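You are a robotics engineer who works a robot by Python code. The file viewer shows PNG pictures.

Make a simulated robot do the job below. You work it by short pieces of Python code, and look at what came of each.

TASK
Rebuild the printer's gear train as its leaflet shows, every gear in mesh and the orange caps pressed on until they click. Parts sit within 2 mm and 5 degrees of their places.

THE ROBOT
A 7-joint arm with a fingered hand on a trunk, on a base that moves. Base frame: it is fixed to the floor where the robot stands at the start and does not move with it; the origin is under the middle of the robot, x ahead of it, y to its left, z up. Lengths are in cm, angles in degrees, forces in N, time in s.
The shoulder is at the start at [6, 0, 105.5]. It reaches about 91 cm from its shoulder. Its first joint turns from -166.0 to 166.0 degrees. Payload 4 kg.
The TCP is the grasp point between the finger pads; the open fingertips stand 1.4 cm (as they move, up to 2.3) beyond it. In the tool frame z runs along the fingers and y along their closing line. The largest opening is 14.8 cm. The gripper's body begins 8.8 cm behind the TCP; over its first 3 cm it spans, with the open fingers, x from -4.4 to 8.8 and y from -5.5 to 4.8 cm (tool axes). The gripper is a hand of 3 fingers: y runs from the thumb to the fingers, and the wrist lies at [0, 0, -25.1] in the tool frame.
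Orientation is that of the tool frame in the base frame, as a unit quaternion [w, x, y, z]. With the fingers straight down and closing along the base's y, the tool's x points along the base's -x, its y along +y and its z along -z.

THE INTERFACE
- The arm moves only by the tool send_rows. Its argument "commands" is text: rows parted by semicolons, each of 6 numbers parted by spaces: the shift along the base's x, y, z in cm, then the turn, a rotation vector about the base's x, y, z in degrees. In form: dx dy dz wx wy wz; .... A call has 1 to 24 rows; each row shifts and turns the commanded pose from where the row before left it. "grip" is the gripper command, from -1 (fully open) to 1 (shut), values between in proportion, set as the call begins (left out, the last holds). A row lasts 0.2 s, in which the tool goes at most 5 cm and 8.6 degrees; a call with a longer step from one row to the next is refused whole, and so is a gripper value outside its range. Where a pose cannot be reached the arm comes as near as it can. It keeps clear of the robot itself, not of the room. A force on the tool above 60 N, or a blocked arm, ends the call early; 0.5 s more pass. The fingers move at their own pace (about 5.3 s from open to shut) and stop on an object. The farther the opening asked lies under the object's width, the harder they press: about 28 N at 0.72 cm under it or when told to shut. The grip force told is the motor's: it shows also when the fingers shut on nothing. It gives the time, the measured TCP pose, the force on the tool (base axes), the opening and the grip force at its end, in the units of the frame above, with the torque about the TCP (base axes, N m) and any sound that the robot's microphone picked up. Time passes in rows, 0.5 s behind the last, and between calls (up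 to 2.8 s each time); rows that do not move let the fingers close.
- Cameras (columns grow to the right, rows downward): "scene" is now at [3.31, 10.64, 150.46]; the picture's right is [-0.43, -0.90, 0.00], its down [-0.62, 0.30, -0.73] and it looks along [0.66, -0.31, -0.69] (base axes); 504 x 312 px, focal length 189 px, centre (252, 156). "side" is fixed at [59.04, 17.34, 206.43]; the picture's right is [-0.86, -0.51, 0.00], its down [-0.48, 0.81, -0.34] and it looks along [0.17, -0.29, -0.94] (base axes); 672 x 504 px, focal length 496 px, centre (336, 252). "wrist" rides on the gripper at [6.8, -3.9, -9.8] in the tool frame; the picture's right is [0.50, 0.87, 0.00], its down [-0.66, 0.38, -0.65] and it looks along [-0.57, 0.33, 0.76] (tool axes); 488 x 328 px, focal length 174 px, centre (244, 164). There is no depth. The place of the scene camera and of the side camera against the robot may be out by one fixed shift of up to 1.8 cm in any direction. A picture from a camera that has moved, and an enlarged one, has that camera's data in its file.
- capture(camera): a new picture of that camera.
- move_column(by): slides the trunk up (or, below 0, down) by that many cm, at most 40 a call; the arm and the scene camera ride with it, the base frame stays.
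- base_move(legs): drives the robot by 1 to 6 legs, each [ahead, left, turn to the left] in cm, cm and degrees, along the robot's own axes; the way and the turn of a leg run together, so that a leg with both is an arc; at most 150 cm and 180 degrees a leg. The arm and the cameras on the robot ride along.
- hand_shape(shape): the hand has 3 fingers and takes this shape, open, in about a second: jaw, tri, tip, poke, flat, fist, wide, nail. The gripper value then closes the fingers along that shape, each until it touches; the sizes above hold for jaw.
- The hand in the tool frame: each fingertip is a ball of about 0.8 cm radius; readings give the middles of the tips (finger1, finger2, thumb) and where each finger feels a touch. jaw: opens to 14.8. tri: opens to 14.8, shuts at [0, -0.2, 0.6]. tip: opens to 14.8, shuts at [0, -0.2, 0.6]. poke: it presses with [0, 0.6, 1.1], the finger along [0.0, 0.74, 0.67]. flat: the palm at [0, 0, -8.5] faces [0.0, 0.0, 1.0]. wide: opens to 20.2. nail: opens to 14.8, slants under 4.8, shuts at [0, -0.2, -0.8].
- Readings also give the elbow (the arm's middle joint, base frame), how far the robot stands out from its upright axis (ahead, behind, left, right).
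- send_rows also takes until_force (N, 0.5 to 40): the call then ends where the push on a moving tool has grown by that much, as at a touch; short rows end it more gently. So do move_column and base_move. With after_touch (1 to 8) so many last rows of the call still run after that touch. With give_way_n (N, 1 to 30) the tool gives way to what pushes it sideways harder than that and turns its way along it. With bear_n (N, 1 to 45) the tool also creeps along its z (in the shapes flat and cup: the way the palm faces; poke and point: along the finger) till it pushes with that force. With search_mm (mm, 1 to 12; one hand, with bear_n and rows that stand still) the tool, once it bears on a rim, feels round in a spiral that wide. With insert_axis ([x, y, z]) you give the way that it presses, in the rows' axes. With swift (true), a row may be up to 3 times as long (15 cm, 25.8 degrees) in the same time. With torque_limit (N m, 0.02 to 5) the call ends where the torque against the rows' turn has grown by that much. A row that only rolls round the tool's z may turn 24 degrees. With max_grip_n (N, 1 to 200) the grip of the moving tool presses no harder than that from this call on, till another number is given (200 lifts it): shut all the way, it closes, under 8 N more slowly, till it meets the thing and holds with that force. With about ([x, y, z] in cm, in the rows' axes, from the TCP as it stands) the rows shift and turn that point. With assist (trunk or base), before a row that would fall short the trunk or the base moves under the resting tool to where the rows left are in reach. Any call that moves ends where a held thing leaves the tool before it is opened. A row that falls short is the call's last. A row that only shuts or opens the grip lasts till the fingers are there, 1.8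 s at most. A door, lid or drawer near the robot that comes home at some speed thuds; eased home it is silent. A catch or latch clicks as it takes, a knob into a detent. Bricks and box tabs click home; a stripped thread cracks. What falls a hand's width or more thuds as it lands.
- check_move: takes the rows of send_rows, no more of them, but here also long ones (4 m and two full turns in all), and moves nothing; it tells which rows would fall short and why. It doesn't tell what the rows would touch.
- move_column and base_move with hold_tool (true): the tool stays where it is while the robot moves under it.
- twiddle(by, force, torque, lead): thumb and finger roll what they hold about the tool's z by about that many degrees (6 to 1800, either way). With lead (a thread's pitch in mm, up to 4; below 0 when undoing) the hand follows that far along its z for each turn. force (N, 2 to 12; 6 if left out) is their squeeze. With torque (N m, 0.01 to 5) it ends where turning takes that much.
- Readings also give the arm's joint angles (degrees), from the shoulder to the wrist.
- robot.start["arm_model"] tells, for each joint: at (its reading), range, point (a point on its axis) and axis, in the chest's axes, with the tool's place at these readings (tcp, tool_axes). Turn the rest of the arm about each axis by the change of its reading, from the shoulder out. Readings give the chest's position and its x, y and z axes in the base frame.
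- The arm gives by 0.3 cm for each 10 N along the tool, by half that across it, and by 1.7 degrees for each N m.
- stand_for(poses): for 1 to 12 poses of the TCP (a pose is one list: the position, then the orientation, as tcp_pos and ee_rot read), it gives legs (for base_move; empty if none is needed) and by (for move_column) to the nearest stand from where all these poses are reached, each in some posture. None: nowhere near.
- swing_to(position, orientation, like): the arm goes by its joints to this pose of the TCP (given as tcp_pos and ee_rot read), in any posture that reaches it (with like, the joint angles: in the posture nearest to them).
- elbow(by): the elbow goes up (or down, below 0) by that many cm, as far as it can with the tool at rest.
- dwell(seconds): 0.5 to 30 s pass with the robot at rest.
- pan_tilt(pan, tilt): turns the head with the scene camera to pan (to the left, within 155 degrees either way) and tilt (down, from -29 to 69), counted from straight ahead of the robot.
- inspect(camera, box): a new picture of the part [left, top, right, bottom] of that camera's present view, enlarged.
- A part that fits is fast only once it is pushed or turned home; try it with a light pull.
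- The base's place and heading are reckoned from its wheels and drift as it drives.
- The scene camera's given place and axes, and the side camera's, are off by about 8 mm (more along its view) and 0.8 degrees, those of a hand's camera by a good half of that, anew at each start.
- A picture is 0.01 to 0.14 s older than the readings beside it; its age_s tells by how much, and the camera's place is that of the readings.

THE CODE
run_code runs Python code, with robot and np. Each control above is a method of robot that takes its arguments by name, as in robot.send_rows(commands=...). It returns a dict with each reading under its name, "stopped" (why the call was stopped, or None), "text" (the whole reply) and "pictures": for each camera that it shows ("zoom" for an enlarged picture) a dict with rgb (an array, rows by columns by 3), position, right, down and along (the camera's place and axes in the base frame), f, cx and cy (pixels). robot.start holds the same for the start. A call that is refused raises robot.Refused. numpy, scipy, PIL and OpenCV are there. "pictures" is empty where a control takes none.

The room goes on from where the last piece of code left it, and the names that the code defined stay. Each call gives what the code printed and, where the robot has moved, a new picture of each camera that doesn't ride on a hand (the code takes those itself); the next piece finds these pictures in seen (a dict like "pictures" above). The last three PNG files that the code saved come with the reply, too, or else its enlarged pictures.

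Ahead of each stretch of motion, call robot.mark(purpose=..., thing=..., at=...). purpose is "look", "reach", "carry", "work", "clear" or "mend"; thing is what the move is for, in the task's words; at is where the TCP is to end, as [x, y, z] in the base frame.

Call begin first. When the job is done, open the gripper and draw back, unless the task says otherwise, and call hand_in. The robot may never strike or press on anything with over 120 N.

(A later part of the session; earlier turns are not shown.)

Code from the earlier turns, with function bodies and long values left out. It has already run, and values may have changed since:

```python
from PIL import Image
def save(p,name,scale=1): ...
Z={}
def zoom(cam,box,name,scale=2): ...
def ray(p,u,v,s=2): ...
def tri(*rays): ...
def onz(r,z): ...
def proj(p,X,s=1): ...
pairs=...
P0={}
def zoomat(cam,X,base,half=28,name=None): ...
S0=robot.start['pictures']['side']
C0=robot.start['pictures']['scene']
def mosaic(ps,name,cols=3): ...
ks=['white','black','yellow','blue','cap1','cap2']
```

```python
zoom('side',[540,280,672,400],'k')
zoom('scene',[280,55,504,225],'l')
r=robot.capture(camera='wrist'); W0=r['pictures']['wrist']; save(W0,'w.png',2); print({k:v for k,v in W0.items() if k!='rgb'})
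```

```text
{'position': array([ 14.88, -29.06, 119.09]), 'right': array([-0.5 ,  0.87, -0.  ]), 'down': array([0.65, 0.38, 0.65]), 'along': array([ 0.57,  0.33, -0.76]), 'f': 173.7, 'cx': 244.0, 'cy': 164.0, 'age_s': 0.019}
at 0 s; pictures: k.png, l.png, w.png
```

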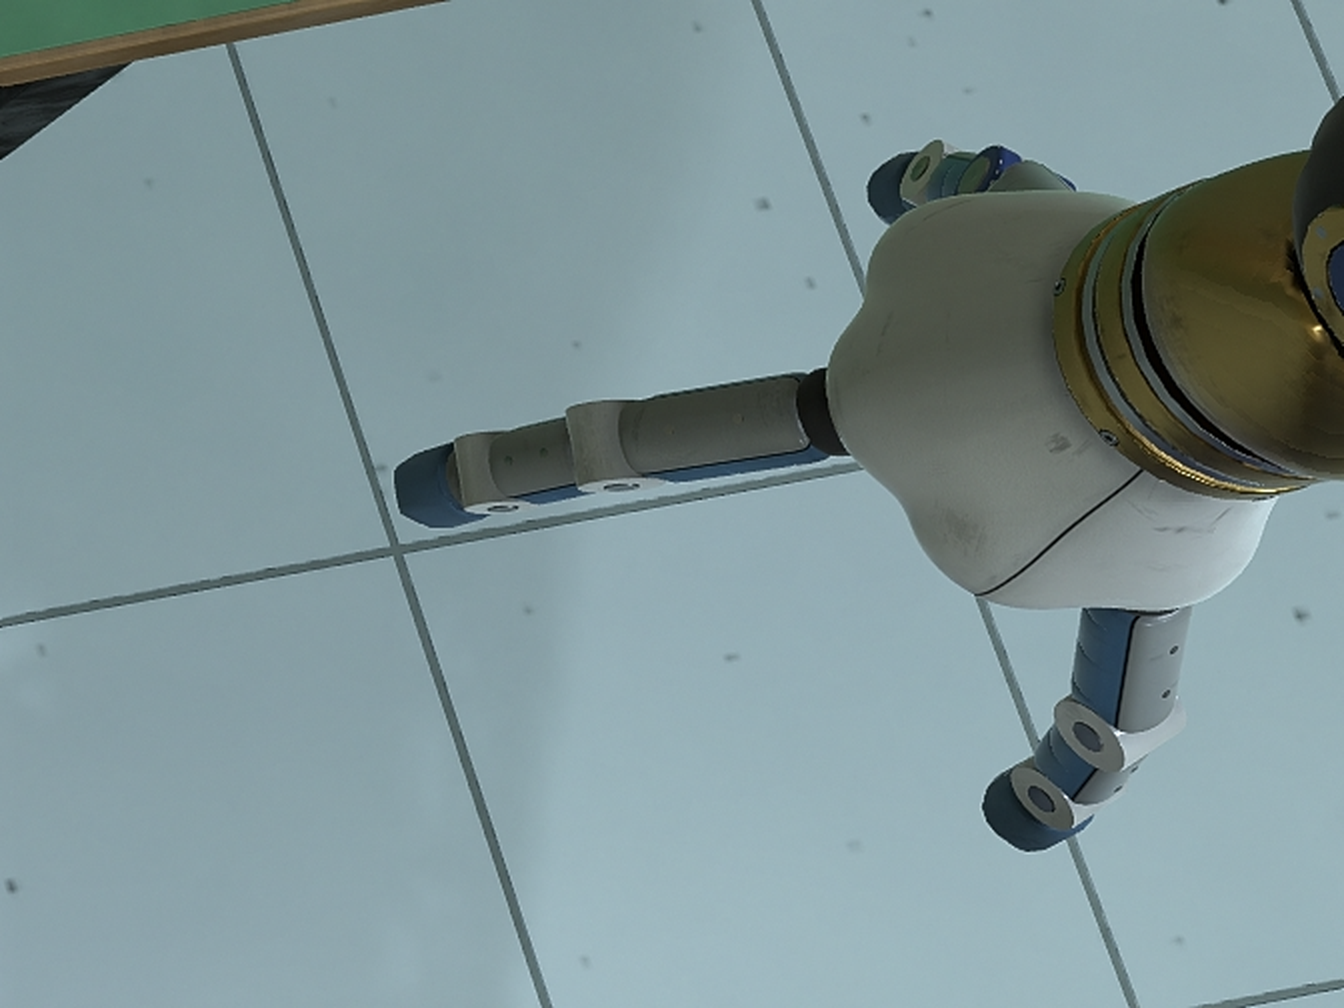

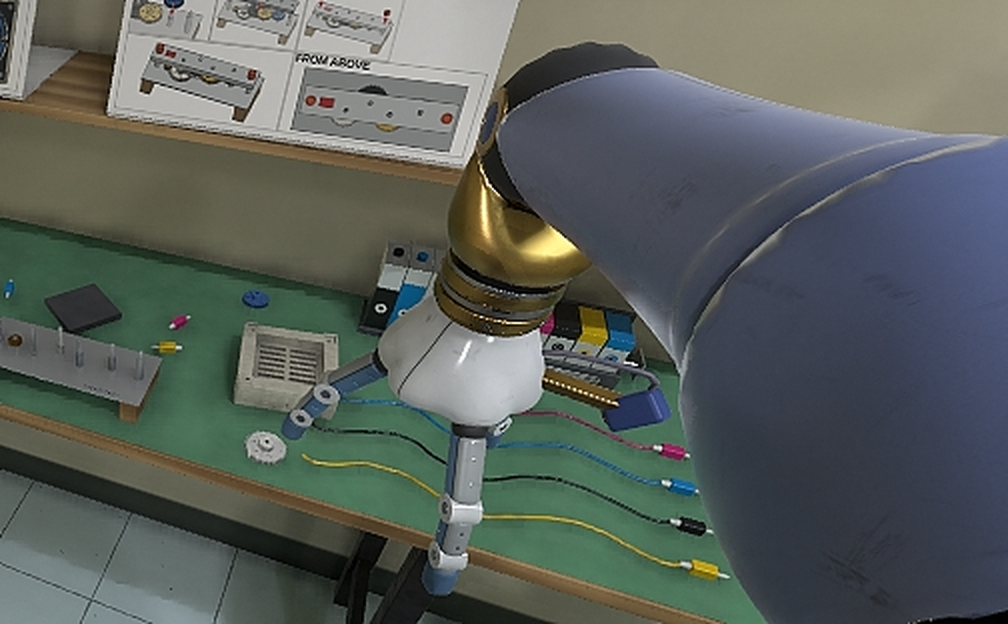

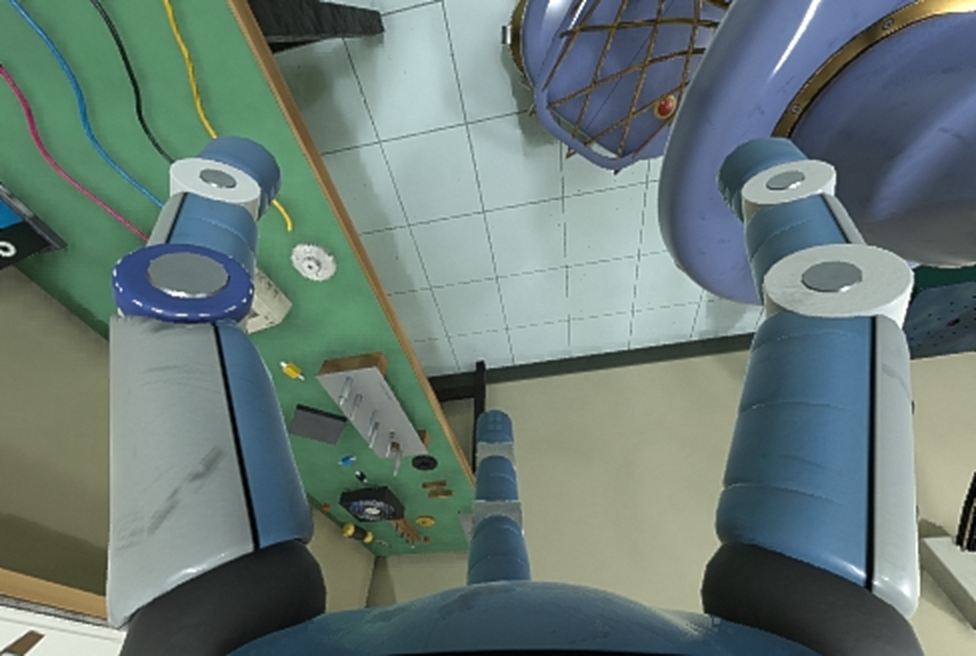

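View /workdir/runs/start0/m1.png

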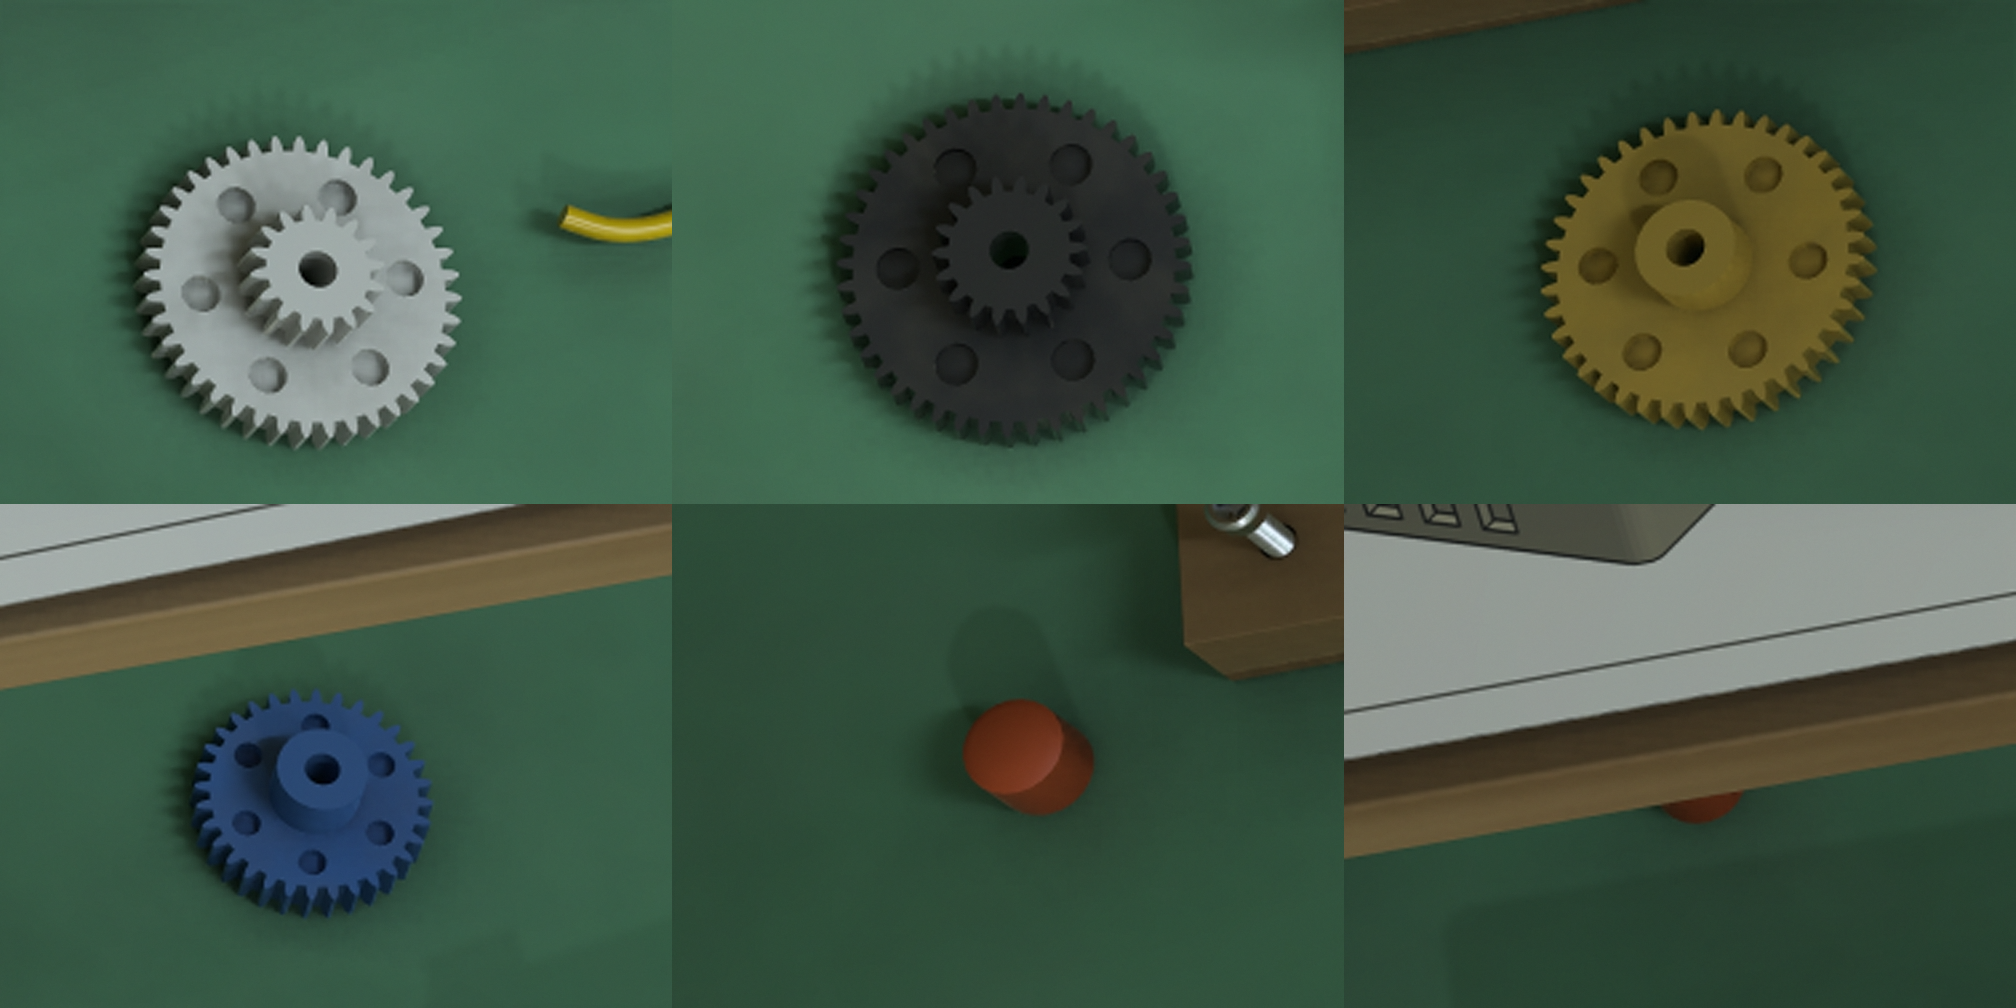

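```python
import cv2
from scipy.spatial.transform import Rotation as Rot
from scipy.optimize import least_squares
a=zoom('side',[365,145,445,205],'sh1',1); b=zoom('scene',[260,75,320,112],'sh2',1)
c=zoom('side',[170,180,250,240],'sh3',1); d=zoom('scene',[185,62,245,99],'sh4',1)
mosaic([a,b,c,d],'m1.png',2)
print(proj(Z['l'],[21.82,-25.14,134.42],2),proj(Z['l'],[21.82,-25.14,127.42],2),proj(Z['l'],[5.75,-10.98,139.4],2),Z['l']['f']*2,np.linalg.norm(np.array([21.82,-25.14,134.42])-Z['l']['position']))
e=zoom('scene',[340,50,440,112],'wr',2)
print(proj(e,[21.82,-25.14,134.42],2))
zoom('scene',[120,130,400,303],'floor',2)
```

```text
[574.77 159.76] [514.37 275.93] [886.42 375.79] 695.2 43.360236392344554
[463.27 488.2 ]
at 0 s; pictures: m1.png, wr.png, floor.png
```

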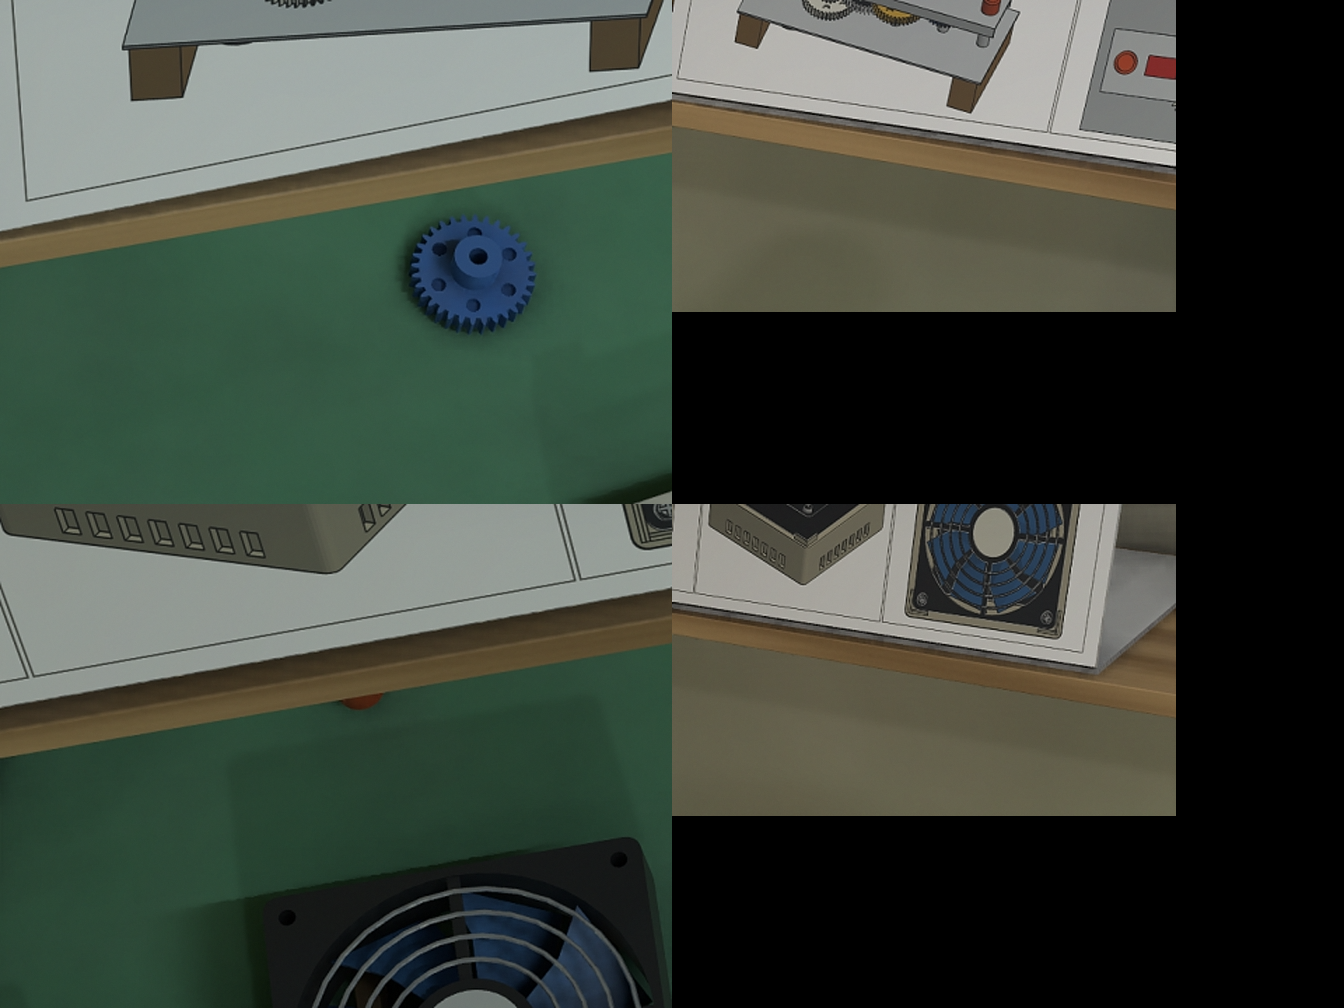

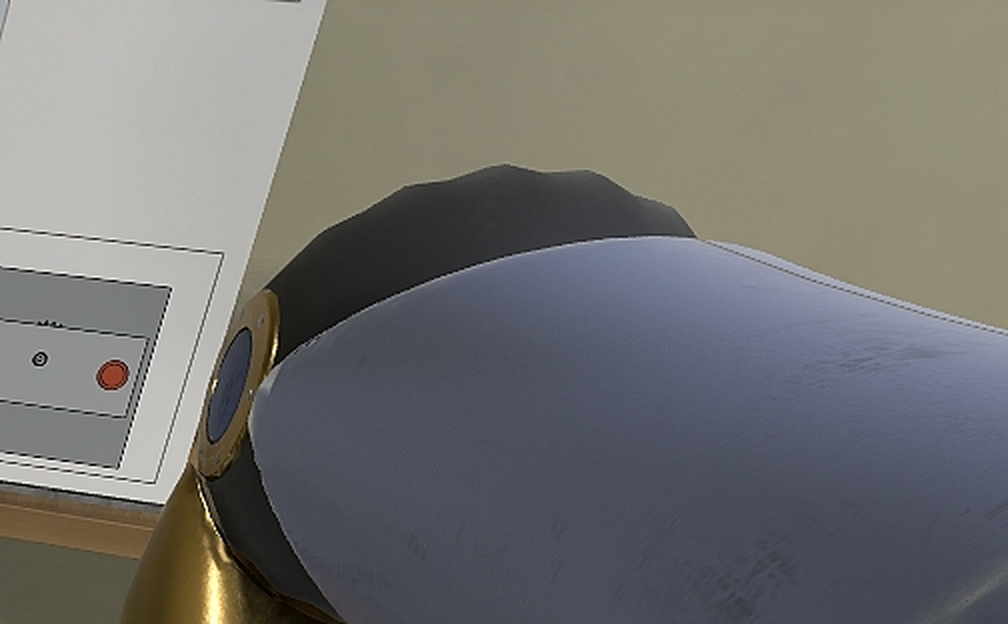

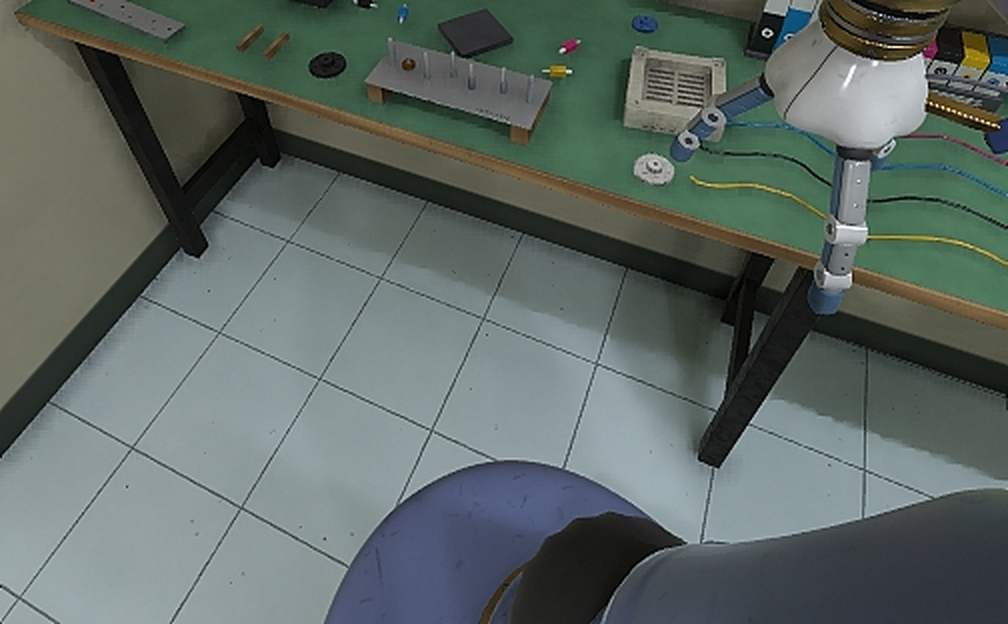

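```python
th=np.radians(-48.2); N=np.array([np.cos(th),np.sin(th),0]); L=np.array([-np.sin(th),np.cos(th),0]); UP=np.array([0,0,1.])
def B(x): x=np.array(x); return np.array([x@N,x@L,x[2]])
def Wd(b): return b[0]*N+b[1]*L+b[2]*UP
def ray_plane(r,r1,r2):
    n=np.cross(r1[1],r2[1]); o,d=r; return o+d*((r1[0]-o)@n)/(d@n)
# lower edge
print('low1',B(ray_plane(ray(Z['sh1'],0,267,1),ray(Z['sh2'],0,126,1),ray(Z['sh2'],503,208,1))),B(ray_plane(ray(Z['sh1'],671,153,1),ray(Z['sh2'],0,126,1),ray(Z['sh2'],503,208,1))))
print('top1',B(ray_plane(ray(Z['sh1'],0,242,1),ray(Z['sh2'],0,102,1),ray(Z['sh2'],503,180,1))))
print('low2',B(ray_plane(ray(Z['sh3'],0,758-504,1),ray(Z['sh4'],0,633-504,1),ray(Z['sh4'],503,717-504,1))),B(ray_plane(ray(Z['sh3'],671,644-504,1),ray(Z['sh4'],0,633-504,1),ray(Z['sh4'],503,717-504,1))))
for k,v in P0.items(): print(k,B(v))
print('leg foot',B(onz(ray(Z['floor'],717,467),0)),B(onz(ray(Z['floor'],699,461),0)),B(onz(ray(Z['floor'],197,259),0)),'wall',B(onz(ray(Z['floor'],0,460),0)),B(onz(ray(Z['floor'],143,298),0)),B(onz(ray(Z['floor'],524,233),0)))
o,d=ray(Z['wr'],505,165); print('wrist radius',np.linalg.norm(np.cross(np.array([21.82,-25.14,134.42])-o,d)))
o,d=ray(Z['wr'],590,171); print('wrist radius',np.linalg.norm(np.cross(np.array([21.82,-25.14,134.42])-o,d)))
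for z in (80,85,89):
    print(z,[onz(ray(C0,u,v,1),z)[:2] for u,v in [(207,310),(222,280),(262,258),(300,270)]],[onz(ray(S0,u,v,1),z)[:2] for u,v in [(492,495),(505,455),(560,430)]])
# bench surface from foot corners
print(B(tri(ray(Z['b'],502,895),ray(Z['e'],253,476))[0]),B(tri(ray(Z['b'],1188,767),ray(Z['e'],741,617))[0]))
print(B(tri(ray(Z['a'],1043,736),ray(Z['d'],553,490))[0]))
```

```text
low1 [ 75.01  39.62 111.87] [ 74.65  22.15 112.31]
top1 [ 75.    39.7  113.24]
low2 [ 75.63  81.37 111.17] [ 75.32  64.44 111.5 ]
cap1 [ 73.71 106.19  81.04]
yellow [69.68 92.46 81.42]
h0 [ 59.43 111.71  80.68]
h1 [ 57.97 105.73  80.9 ]
h2 [ 59.15 102.1   80.85]
h3 [57.39 98.82 80.98]
h4 [57.86 94.28 80.97]
h5 [57.03 90.17 81.07]
black [59.54 61.71 81.97]
p0 [60.25 50.3  89.1 ]
pin [60.26 47.69 85.41]
p1 [59.54 44.36 88.83]
p2 [61.1  40.92 88.83]
p3 [59.71 37.52 88.74]
p4 [60.64 33.08 88.92]
p5 [60.25 28.97 89.22]
c0 [65.23 52.39 84.2 ]
c1 [55.29 52.38 84.13]
c2 [55.26 27.29 84.3 ]
c3 [65.17 27.26 84.34]
white [57.38 10.63 82.22]
blue [87.6  18.61 82.5 ]
fan [76.86 75.01 84.29]
cap2 [91.68 77.78 81.6 ]
leg foot [ 58.11 -17.1    0.  ] [ 57.84 -13.54   0.  ] [ 57.   112.86   0.  ] wall [  2.85 118.66   0.  ] [ 43.01 117.75   0.  ] [96.73 38.37  0.  ]
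wrist radius 5.320301855235145
wrist radius 5.198338645860832
80 [array([17.29, 18.48]), array([22.56, 12.08]), array([22.82, -2.5 ]), array([ 14.14, -12.13])] [array([20.81, 11.41]), array([21.74,  2.05]), array([12.67, -9.77])]
85 [array([16.3 , 17.92]), array([21.19, 11.98]), array([21.44, -1.57]), array([ 13.37, -10.52])] [array([22.33, 11.65]), array([23.22,  2.65]), array([14.5, -8.7])]
89 [array([15.5 , 17.48]), array([20.1, 11.9]), array([20.33, -0.82]), array([12.76, -9.22])] [array([23.53, 11.84]), array([24.4 ,  3.14]), array([15.97, -7.84])]
[55.34 52.15 80.34] [55.2  27.58 80.77]
[57.29 77.06 80.51]
at 0 s; pictures: none, as the robot has not moved
```

```python
rs=[ray(C0,u,v,1) for u,v in [(207,310),(222,280),(262,258),(300,270)]]+[ray(S0,u,v,1) for u,v in [(492,495),(505,455),(560,430)]]+[ray(W0,u,v,2) for u,v in [(735,0),(690,90),(659,195),(680,265),(740,302)]]
def res(x): return [np.linalg.norm(onz(r,x[2])[:2]-x[:2])-x[3] for r in rs]
s=least_squares(res,[0,0,84,22]); print(s.x,s.fun)
print([onz(r,s.x[2])[:2] for r in rs[7:]])
pw=robot.inspect(camera='wrist',box=[130,110,250,250])['pictures']['zoom']; Z['w0z']=pw; save(pw,'a.png',3)
for k in ['white','c2','c3','c1','black']: print(k,proj(pw,P0[k],3))
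# arm model
AM=robot.start['arm_model']
def fk(q):
    R=np.eye(3);t=np.zeros(3);pts=[];axs=[]
    for i in range(7):
        p=R@np.array(AM['point'][i])+t; a=R@np.array(AM['axis'][i]); pts.append(p);axs.append(a)
        Ri=Rot.from_rotvec(a/np.linalg.norm(a)*np.radians(q[i]-AM['at'][i])).as_matrix()
        R=Ri@R; t=Ri@(t-p)+p
    return R@np.array(AM['tcp'])+t,R@np.array(AM['tool_axes']).T,np.array(pts),np.array(axs)
print(fk([0]*7))
for q4 in (2,12,30,45,147):
    P=fk([0,0,0,q4,0,0,0])[2]; print(q4,np.linalg.norm(P[5]-P[1]))
tgt=Wd([24,58,0])[:2]
V=np.array([[np.sin(th),-(1-np.cos(th))],[1-np.cos(th),np.sin(th)]])/th
leg=np.linalg.solve(V,tgt); print(tgt,leg)
im=np.ascontiguousarray(S0['rgb']).copy()
for f in (0.5,0.75,1):
    t_=th*f; Vf=np.array([[np.sin(t_),-(1-np.cos(t_))],[1-np.cos(t_),np.sin(t_)]])/t_; c=Vf@leg*f
    pts=np.array([proj(S0,[c[0]+32*np.cos(a),c[1]+32*np.sin(a),0]) for a in np.linspace(0,6.28,40)]).astype(np.int32)
    cv2.polylines(im,[pts],True,(255,0,0),1)
Image.fromarray(im).save('b.png')
im=np.ascontiguousarray(cv2.resize(W0['rgb'],None,fx=2,fy=2))
for f in (0.25,0.5,0.75,1):
    t_=th*f; Vf=np.array([[np.sin(t_),-(1-np.cos(t_))],[1-np.cos(t_),np.sin(t_)]])/t_; c=Vf@leg*f
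    pts=np.array([proj(W0,[c[0]+32*np.cos(a),c[1]+32*np.sin(a),0],2) for a in np.linspace(0,6.28,40)]).astype(np.int32)
    cv2.polylines(im,[pts],True,(255,0,0),1)
Image.fromarray(im).save('c.png')
```

```text
[ 4.21  5.23 83.57 18.47] [-0.63  0.18  0.51  0.25  0.32  0.32 -1.21  0.68 -0.17 -0.14 -0.33  0.22]
[array([  4.35, -13.92]), array([  9.78, -12.2 ]), array([17.33, -7.58]), array([21.82,  0.88]), array([21.68, 11.85])]
white [509.57 206.17]
c2 [738.98 547.73]
c3 [526.25 578.69]
c1 [917.7  837.21]
black [902.25 886.25]
(array([ 6.  , -0.01, 91.08]), array([[ 0., -1., -0.],
       [ 1.,  0., -0.],
       [ 0., -0.,  1.]]), array([[  6.  ,   0.  , -16.17],
       [  6.  ,   0.  ,   0.02],
       [  6.  ,   0.  ,  10.11],
       [  9.66,  -0.  ,  33.67],
       [  6.  ,  -0.  ,  44.02],
       [  6.  ,  -0.  ,  66.01],
       [  6.  ,  -0.  ,  73.01]]), array([[ 0.,  0., -1.],
       [ 0.,  1.,  0.],
       [ 0., -0.,  1.],
       [-0.,  1.,  0.],
       [ 0., -0.,  1.],
       [ 0.,  1.,  0.],
       [-0., -0.,  1.]]))
2 66.10999725300935
12 66.39558201553425
30 65.63774333052585
45 63.77010753615861
147 25.786988730949407
[59.23 20.77] [46.96 44.44]
at 0 s; pictures: a.png, b.png, c.png
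```

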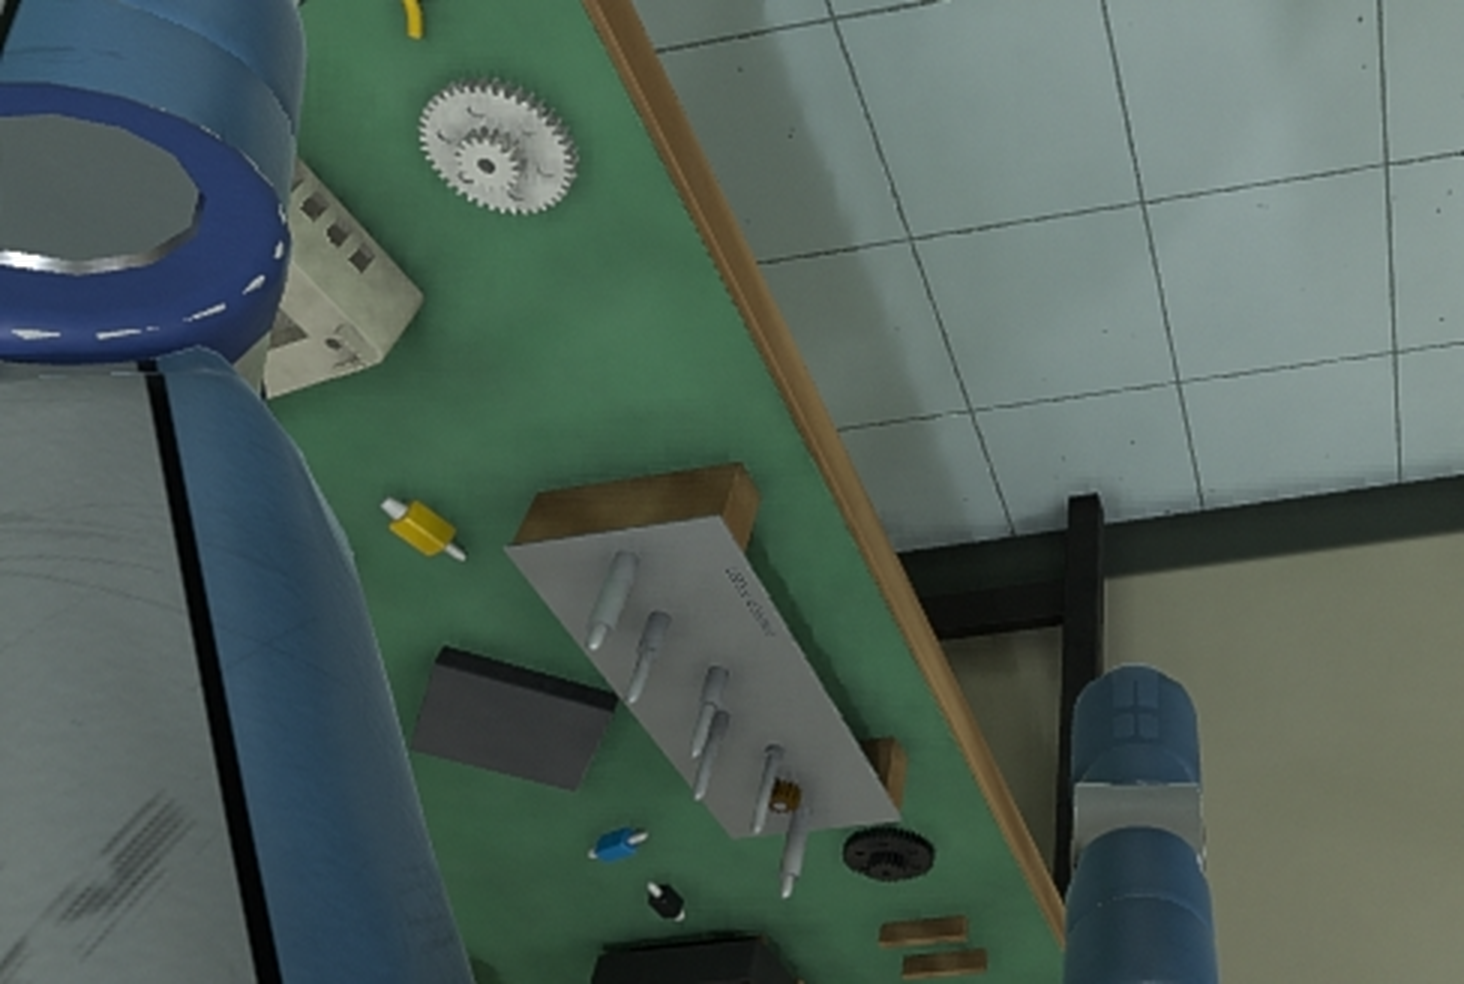

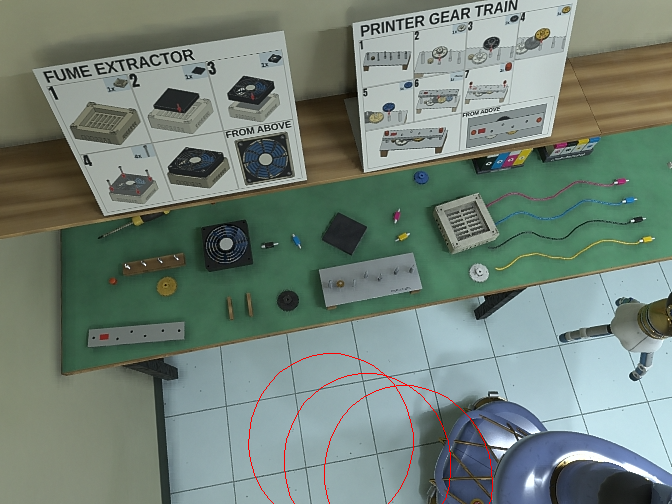

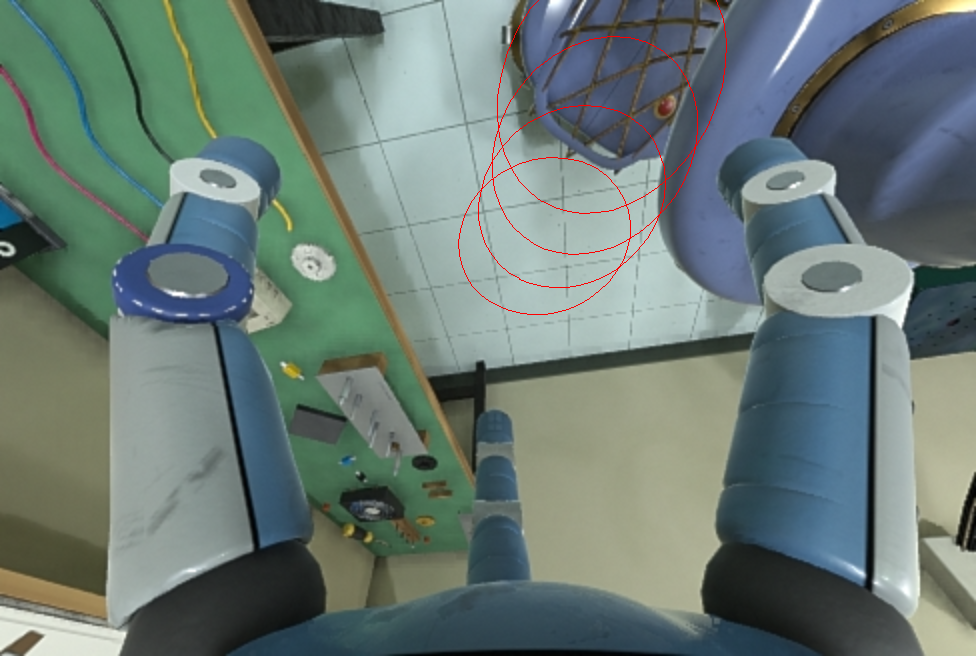

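```python
tgt=Wd([23,57,0])[:2]; leg=np.linalg.solve(V,tgt)
robot.mark(purpose='reach',thing='white gear',at=[float(v) for v in Wd([44.9,31.9,109.4])])
r=robot.base_move(legs=[[float(leg[0]),float(leg[1]),-48.2]]); print(r['text']); last=r
W1=robot.capture(camera='wrist')['pictures']['wrist']; save(W1,'w.png',2)
```

```text
t: 3.8
tcp_pos: [53.78, -13.12, 109.48]
ee_rot: [0.001, 0.415, 0.91, 0.0]
contact_force: [0.1, -0.8, -0.3]
torque: [-0.01, -0.02, -0.03]
grip_width: 14.79
finger_force: 0.0
shape: jaw
fingertips: [[7.15, 4.07, 0.57], [-7.16, 4.13, 0.6], [0.0, -8.16, 0.56]]
joint angles: [-2.8, -17.8, -48.7, 115.4, -13.6, 76.9, -131.4]
elbow: [54.97, 19.27, 138.36]
trunk travel left (down, up): [-49.0, 10.0]
robot x, y, heading: [58.94, 20.04, -49.1]
stands out: [30.1, 34.3, 31.5, 34.2]
chest position: [58.42, 20.12, 105.43]
chest axes: [[0.6562, -0.7546, -0.0001], [0.7546, 0.6562, -0.0002], [0.0002, 0.0, 1.0]]
head pan, tilt: [-25.5, 43.4]
at 4 s; pictures: scene, side, w.png
```

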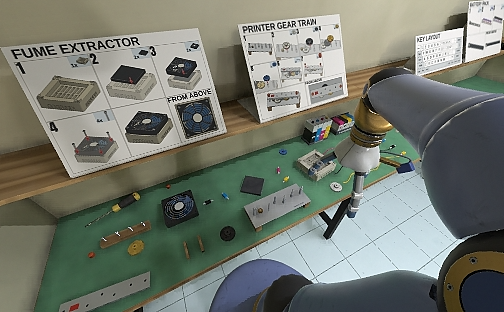

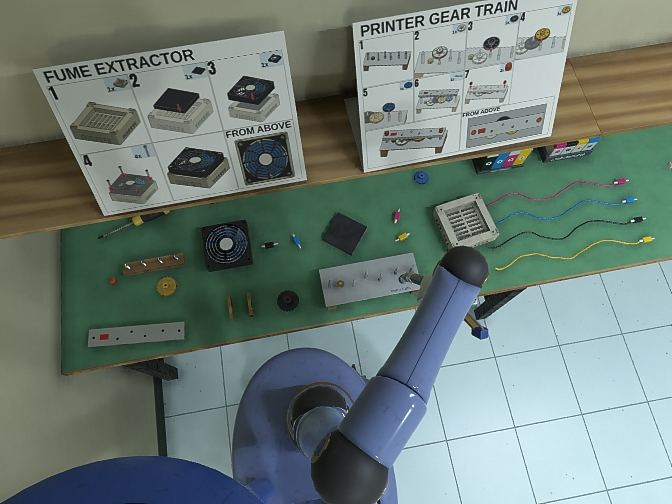

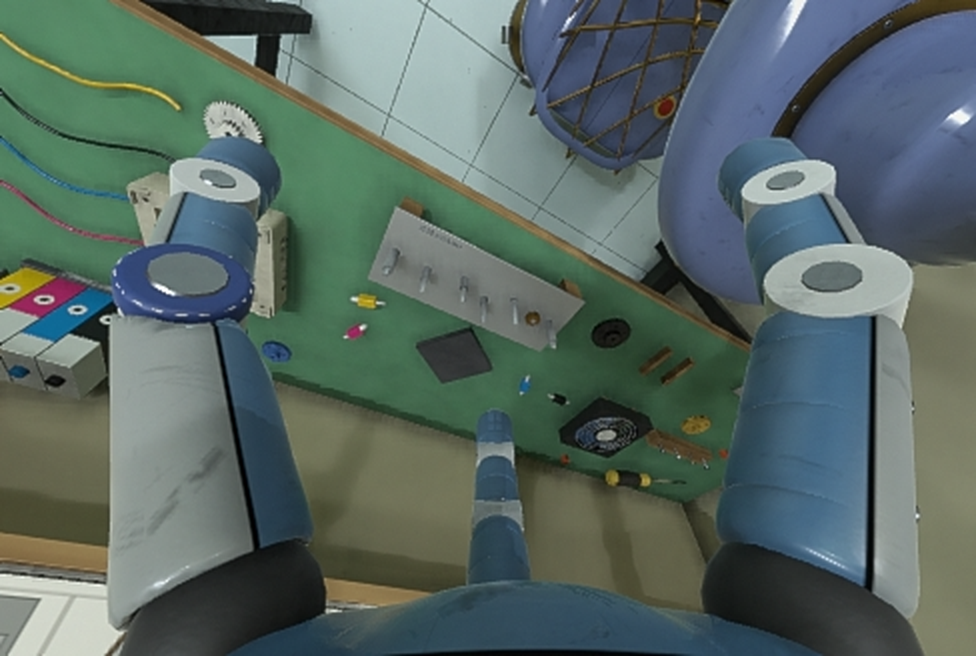

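```python
import time
SIZE={'wrist':(488,328),'scene':(504,312),'side':(672,504)}
def big(cam,x0,y0,nx,ny,k):
    W,H=SIZE[cam]; w=W/k; h=H/k
    x0=min(max(x0,0),W-nx*w); y0=min(max(y0,0),H-ny*h)
    tiles=[[robot.inspect(camera=cam,box=[x0+i*w,y0+j*h,min(W,x0+(i+1)*w),min(H,y0+(j+1)*h)])['pictures']['zoom'] for i in range(nx)] for j in range(ny)]
    p=dict(tiles[0][0]); 
    err=max(abs(t['cx']+i*W-p['cx'])+abs(t['cy']+j*H-p['cy'])+abs(t['f']-p['f']) for j,row in enumerate(tiles) for i,t in enumerate(row))
    if err>0.6: print('tile err',err,[(t['f'],t['cx'],t['cy']) for row in tiles for t in row])
    p['rgb']=np.vstack([np.hstack([t['rgb'] for t in row]) for row in tiles]); return p
t0=time.time()
Z['w1']=big('wrist',165,85,3,3,6); Z['w1']['pose']=(last['tcp_pos'],last['ee_rot']); save(Z['w1'],'a.png'); print(time.time()-t0)
C1=seen['scene']
Z['c1']=big('scene',205,135,2,2,6); save(Z['c1'],'b.png',1.5)
Z['c2']=big('scene',50,165,2,3,6); save(Z['c2'],'c.png',1)
np.set_printoptions(precision=3,suppress=True)
print({k:(v.tolist() if hasattr(v,'tolist') else v) for k,v in Z['w1'].items() if k!='rgb'})
```

```text
tile err 1.7999999999998977 [(1041.5, 474.0, 473.7), (1041.3, -13.8, 473.6), (1041.5, -501.6, 473.7), (1042.6, 474.2, 146.0), (1041.3, -13.8, 146.0), (1042.6, -502.4, 146.0), (1041.5, 474.0, -181.7), (1041.3, -13.8, -181.6), (1041.5, -501.6, -181.7)]
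3.718170166015625
{'position': [46.32, -10.27, 119.16], 'right': [0.3269, 0.9451, 0.0011], 'down': [0.7143, -0.2478, 0.6545], 'along': [0.6188, -0.2131, -0.756], 'f': 1041.5, 'cx': 474.0, 'cy': 473.7, 'age_s': 0.021, 'pose': ([53.78, -13.12, 109.48], [0.001, 0.415, 0.91, 0.0])}
at 4 s; pictures: a.png, b.png, c.png
```

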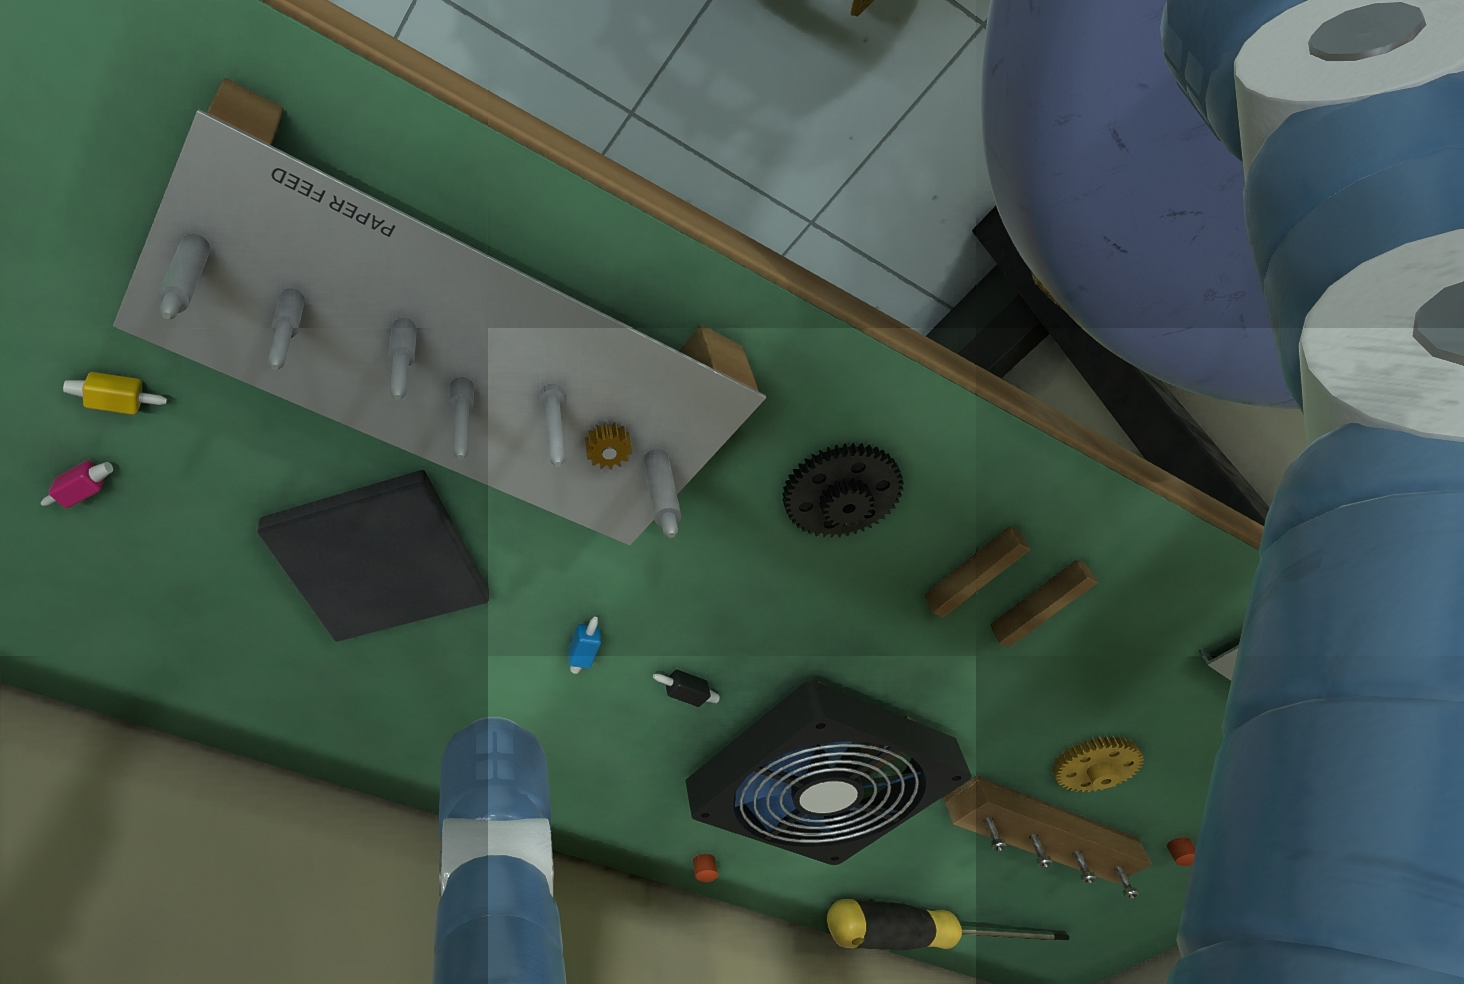

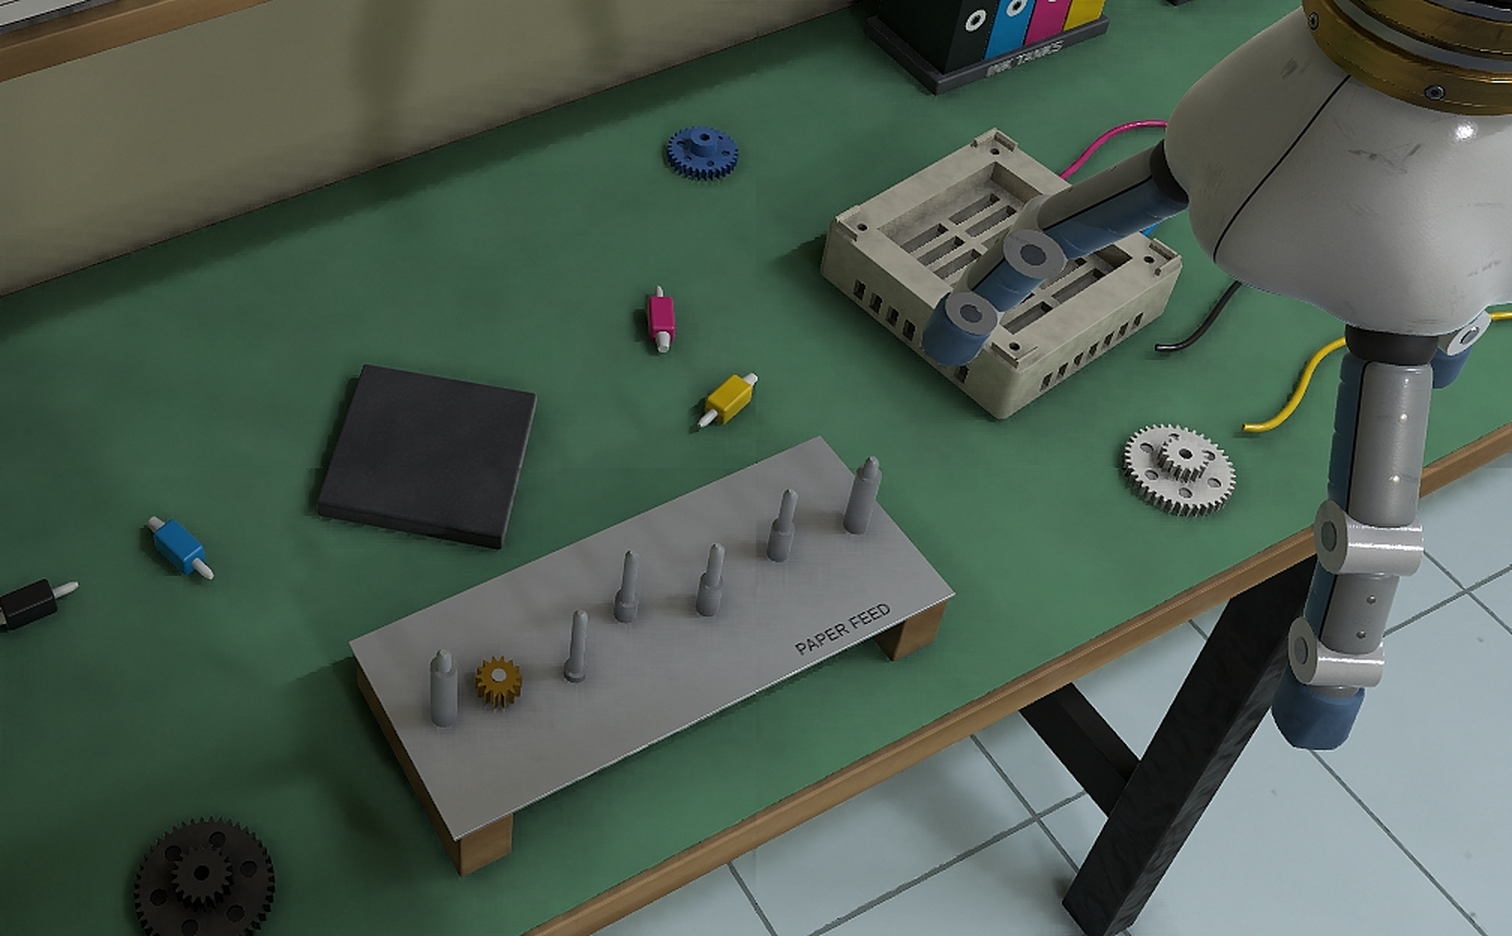

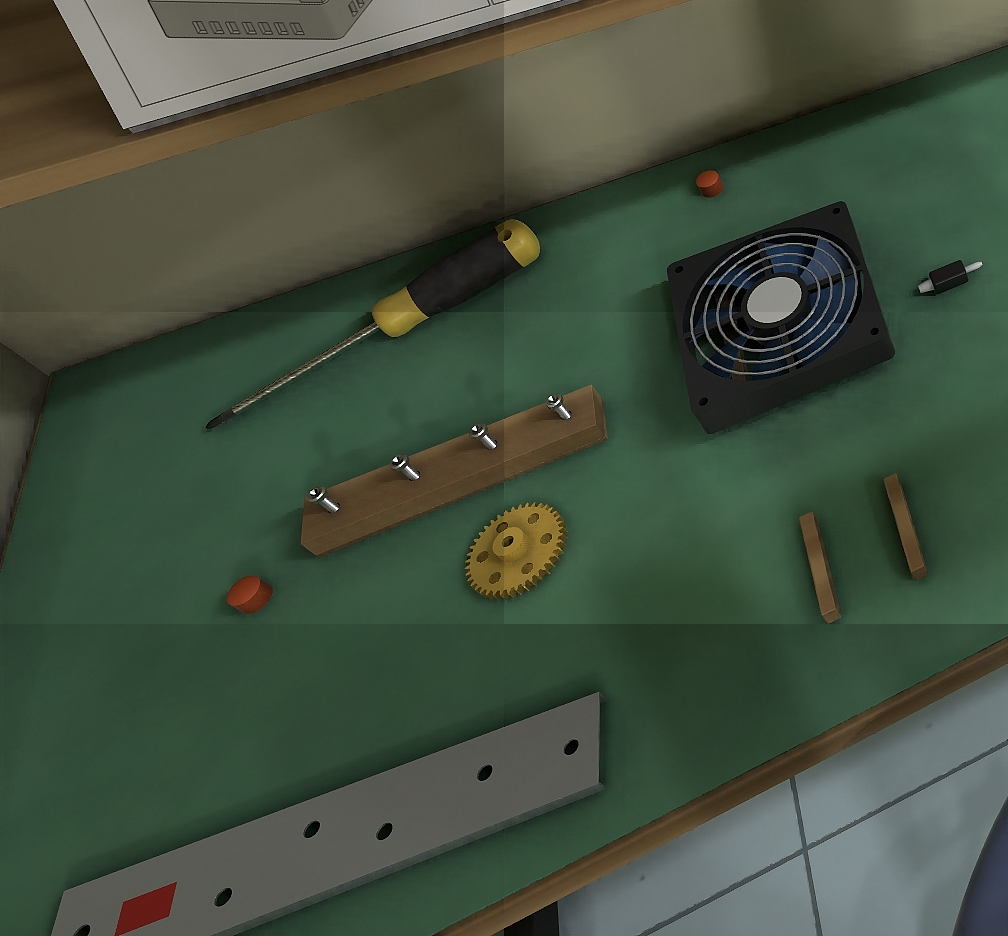

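```python
def wz(x0,y0,k=4):
    W,H=SIZE['wrist']
    return robot.inspect(camera='wrist',box=[x0,y0,x0+W/k,y0+H/k])['pictures']['zoom']
Z['fL']=wz(45,62,4); Z['fR']=wz(340,62,4); Z['fF']=wz(187,195,4); Z['fL2']=wz(45,100,4); Z['fR2']=wz(350,100,4); Z['wW']=wz(55,30,4)
for k in ['fL','fR','fF','fL2','fR2','wW']: Z[k]['tips']=last['fingertips']; print(k,Z[k]['f'],Z[k]['cx'],Z[k]['cy'],Z[k]['position'])
mosaic([cv2.resize(Z[k]['rgb'],None,fx=1.5,fy=1.5,interpolation=cv2.INTER_CUBIC) for k in ['fL','fR','fL2','fR2','fF','wW']],'a.png',2)
```

```text
fL 694.8 796.0 408.0 [ 46.32 -10.27 119.16]
fR 694.8 -384.0 408.0 [ 46.32 -10.27 119.16]
fF 694.8 228.0 -124.0 [ 46.32 -10.27 119.16]
fL2 694.8 796.0 256.0 [ 46.32 -10.27 119.16]
fR2 694.8 -424.0 256.0 [ 46.32 -10.27 119.16]
wW 694.8 756.0 536.0 [ 46.32 -10.27 119.16]
at 4 s; pictures: a.png
```

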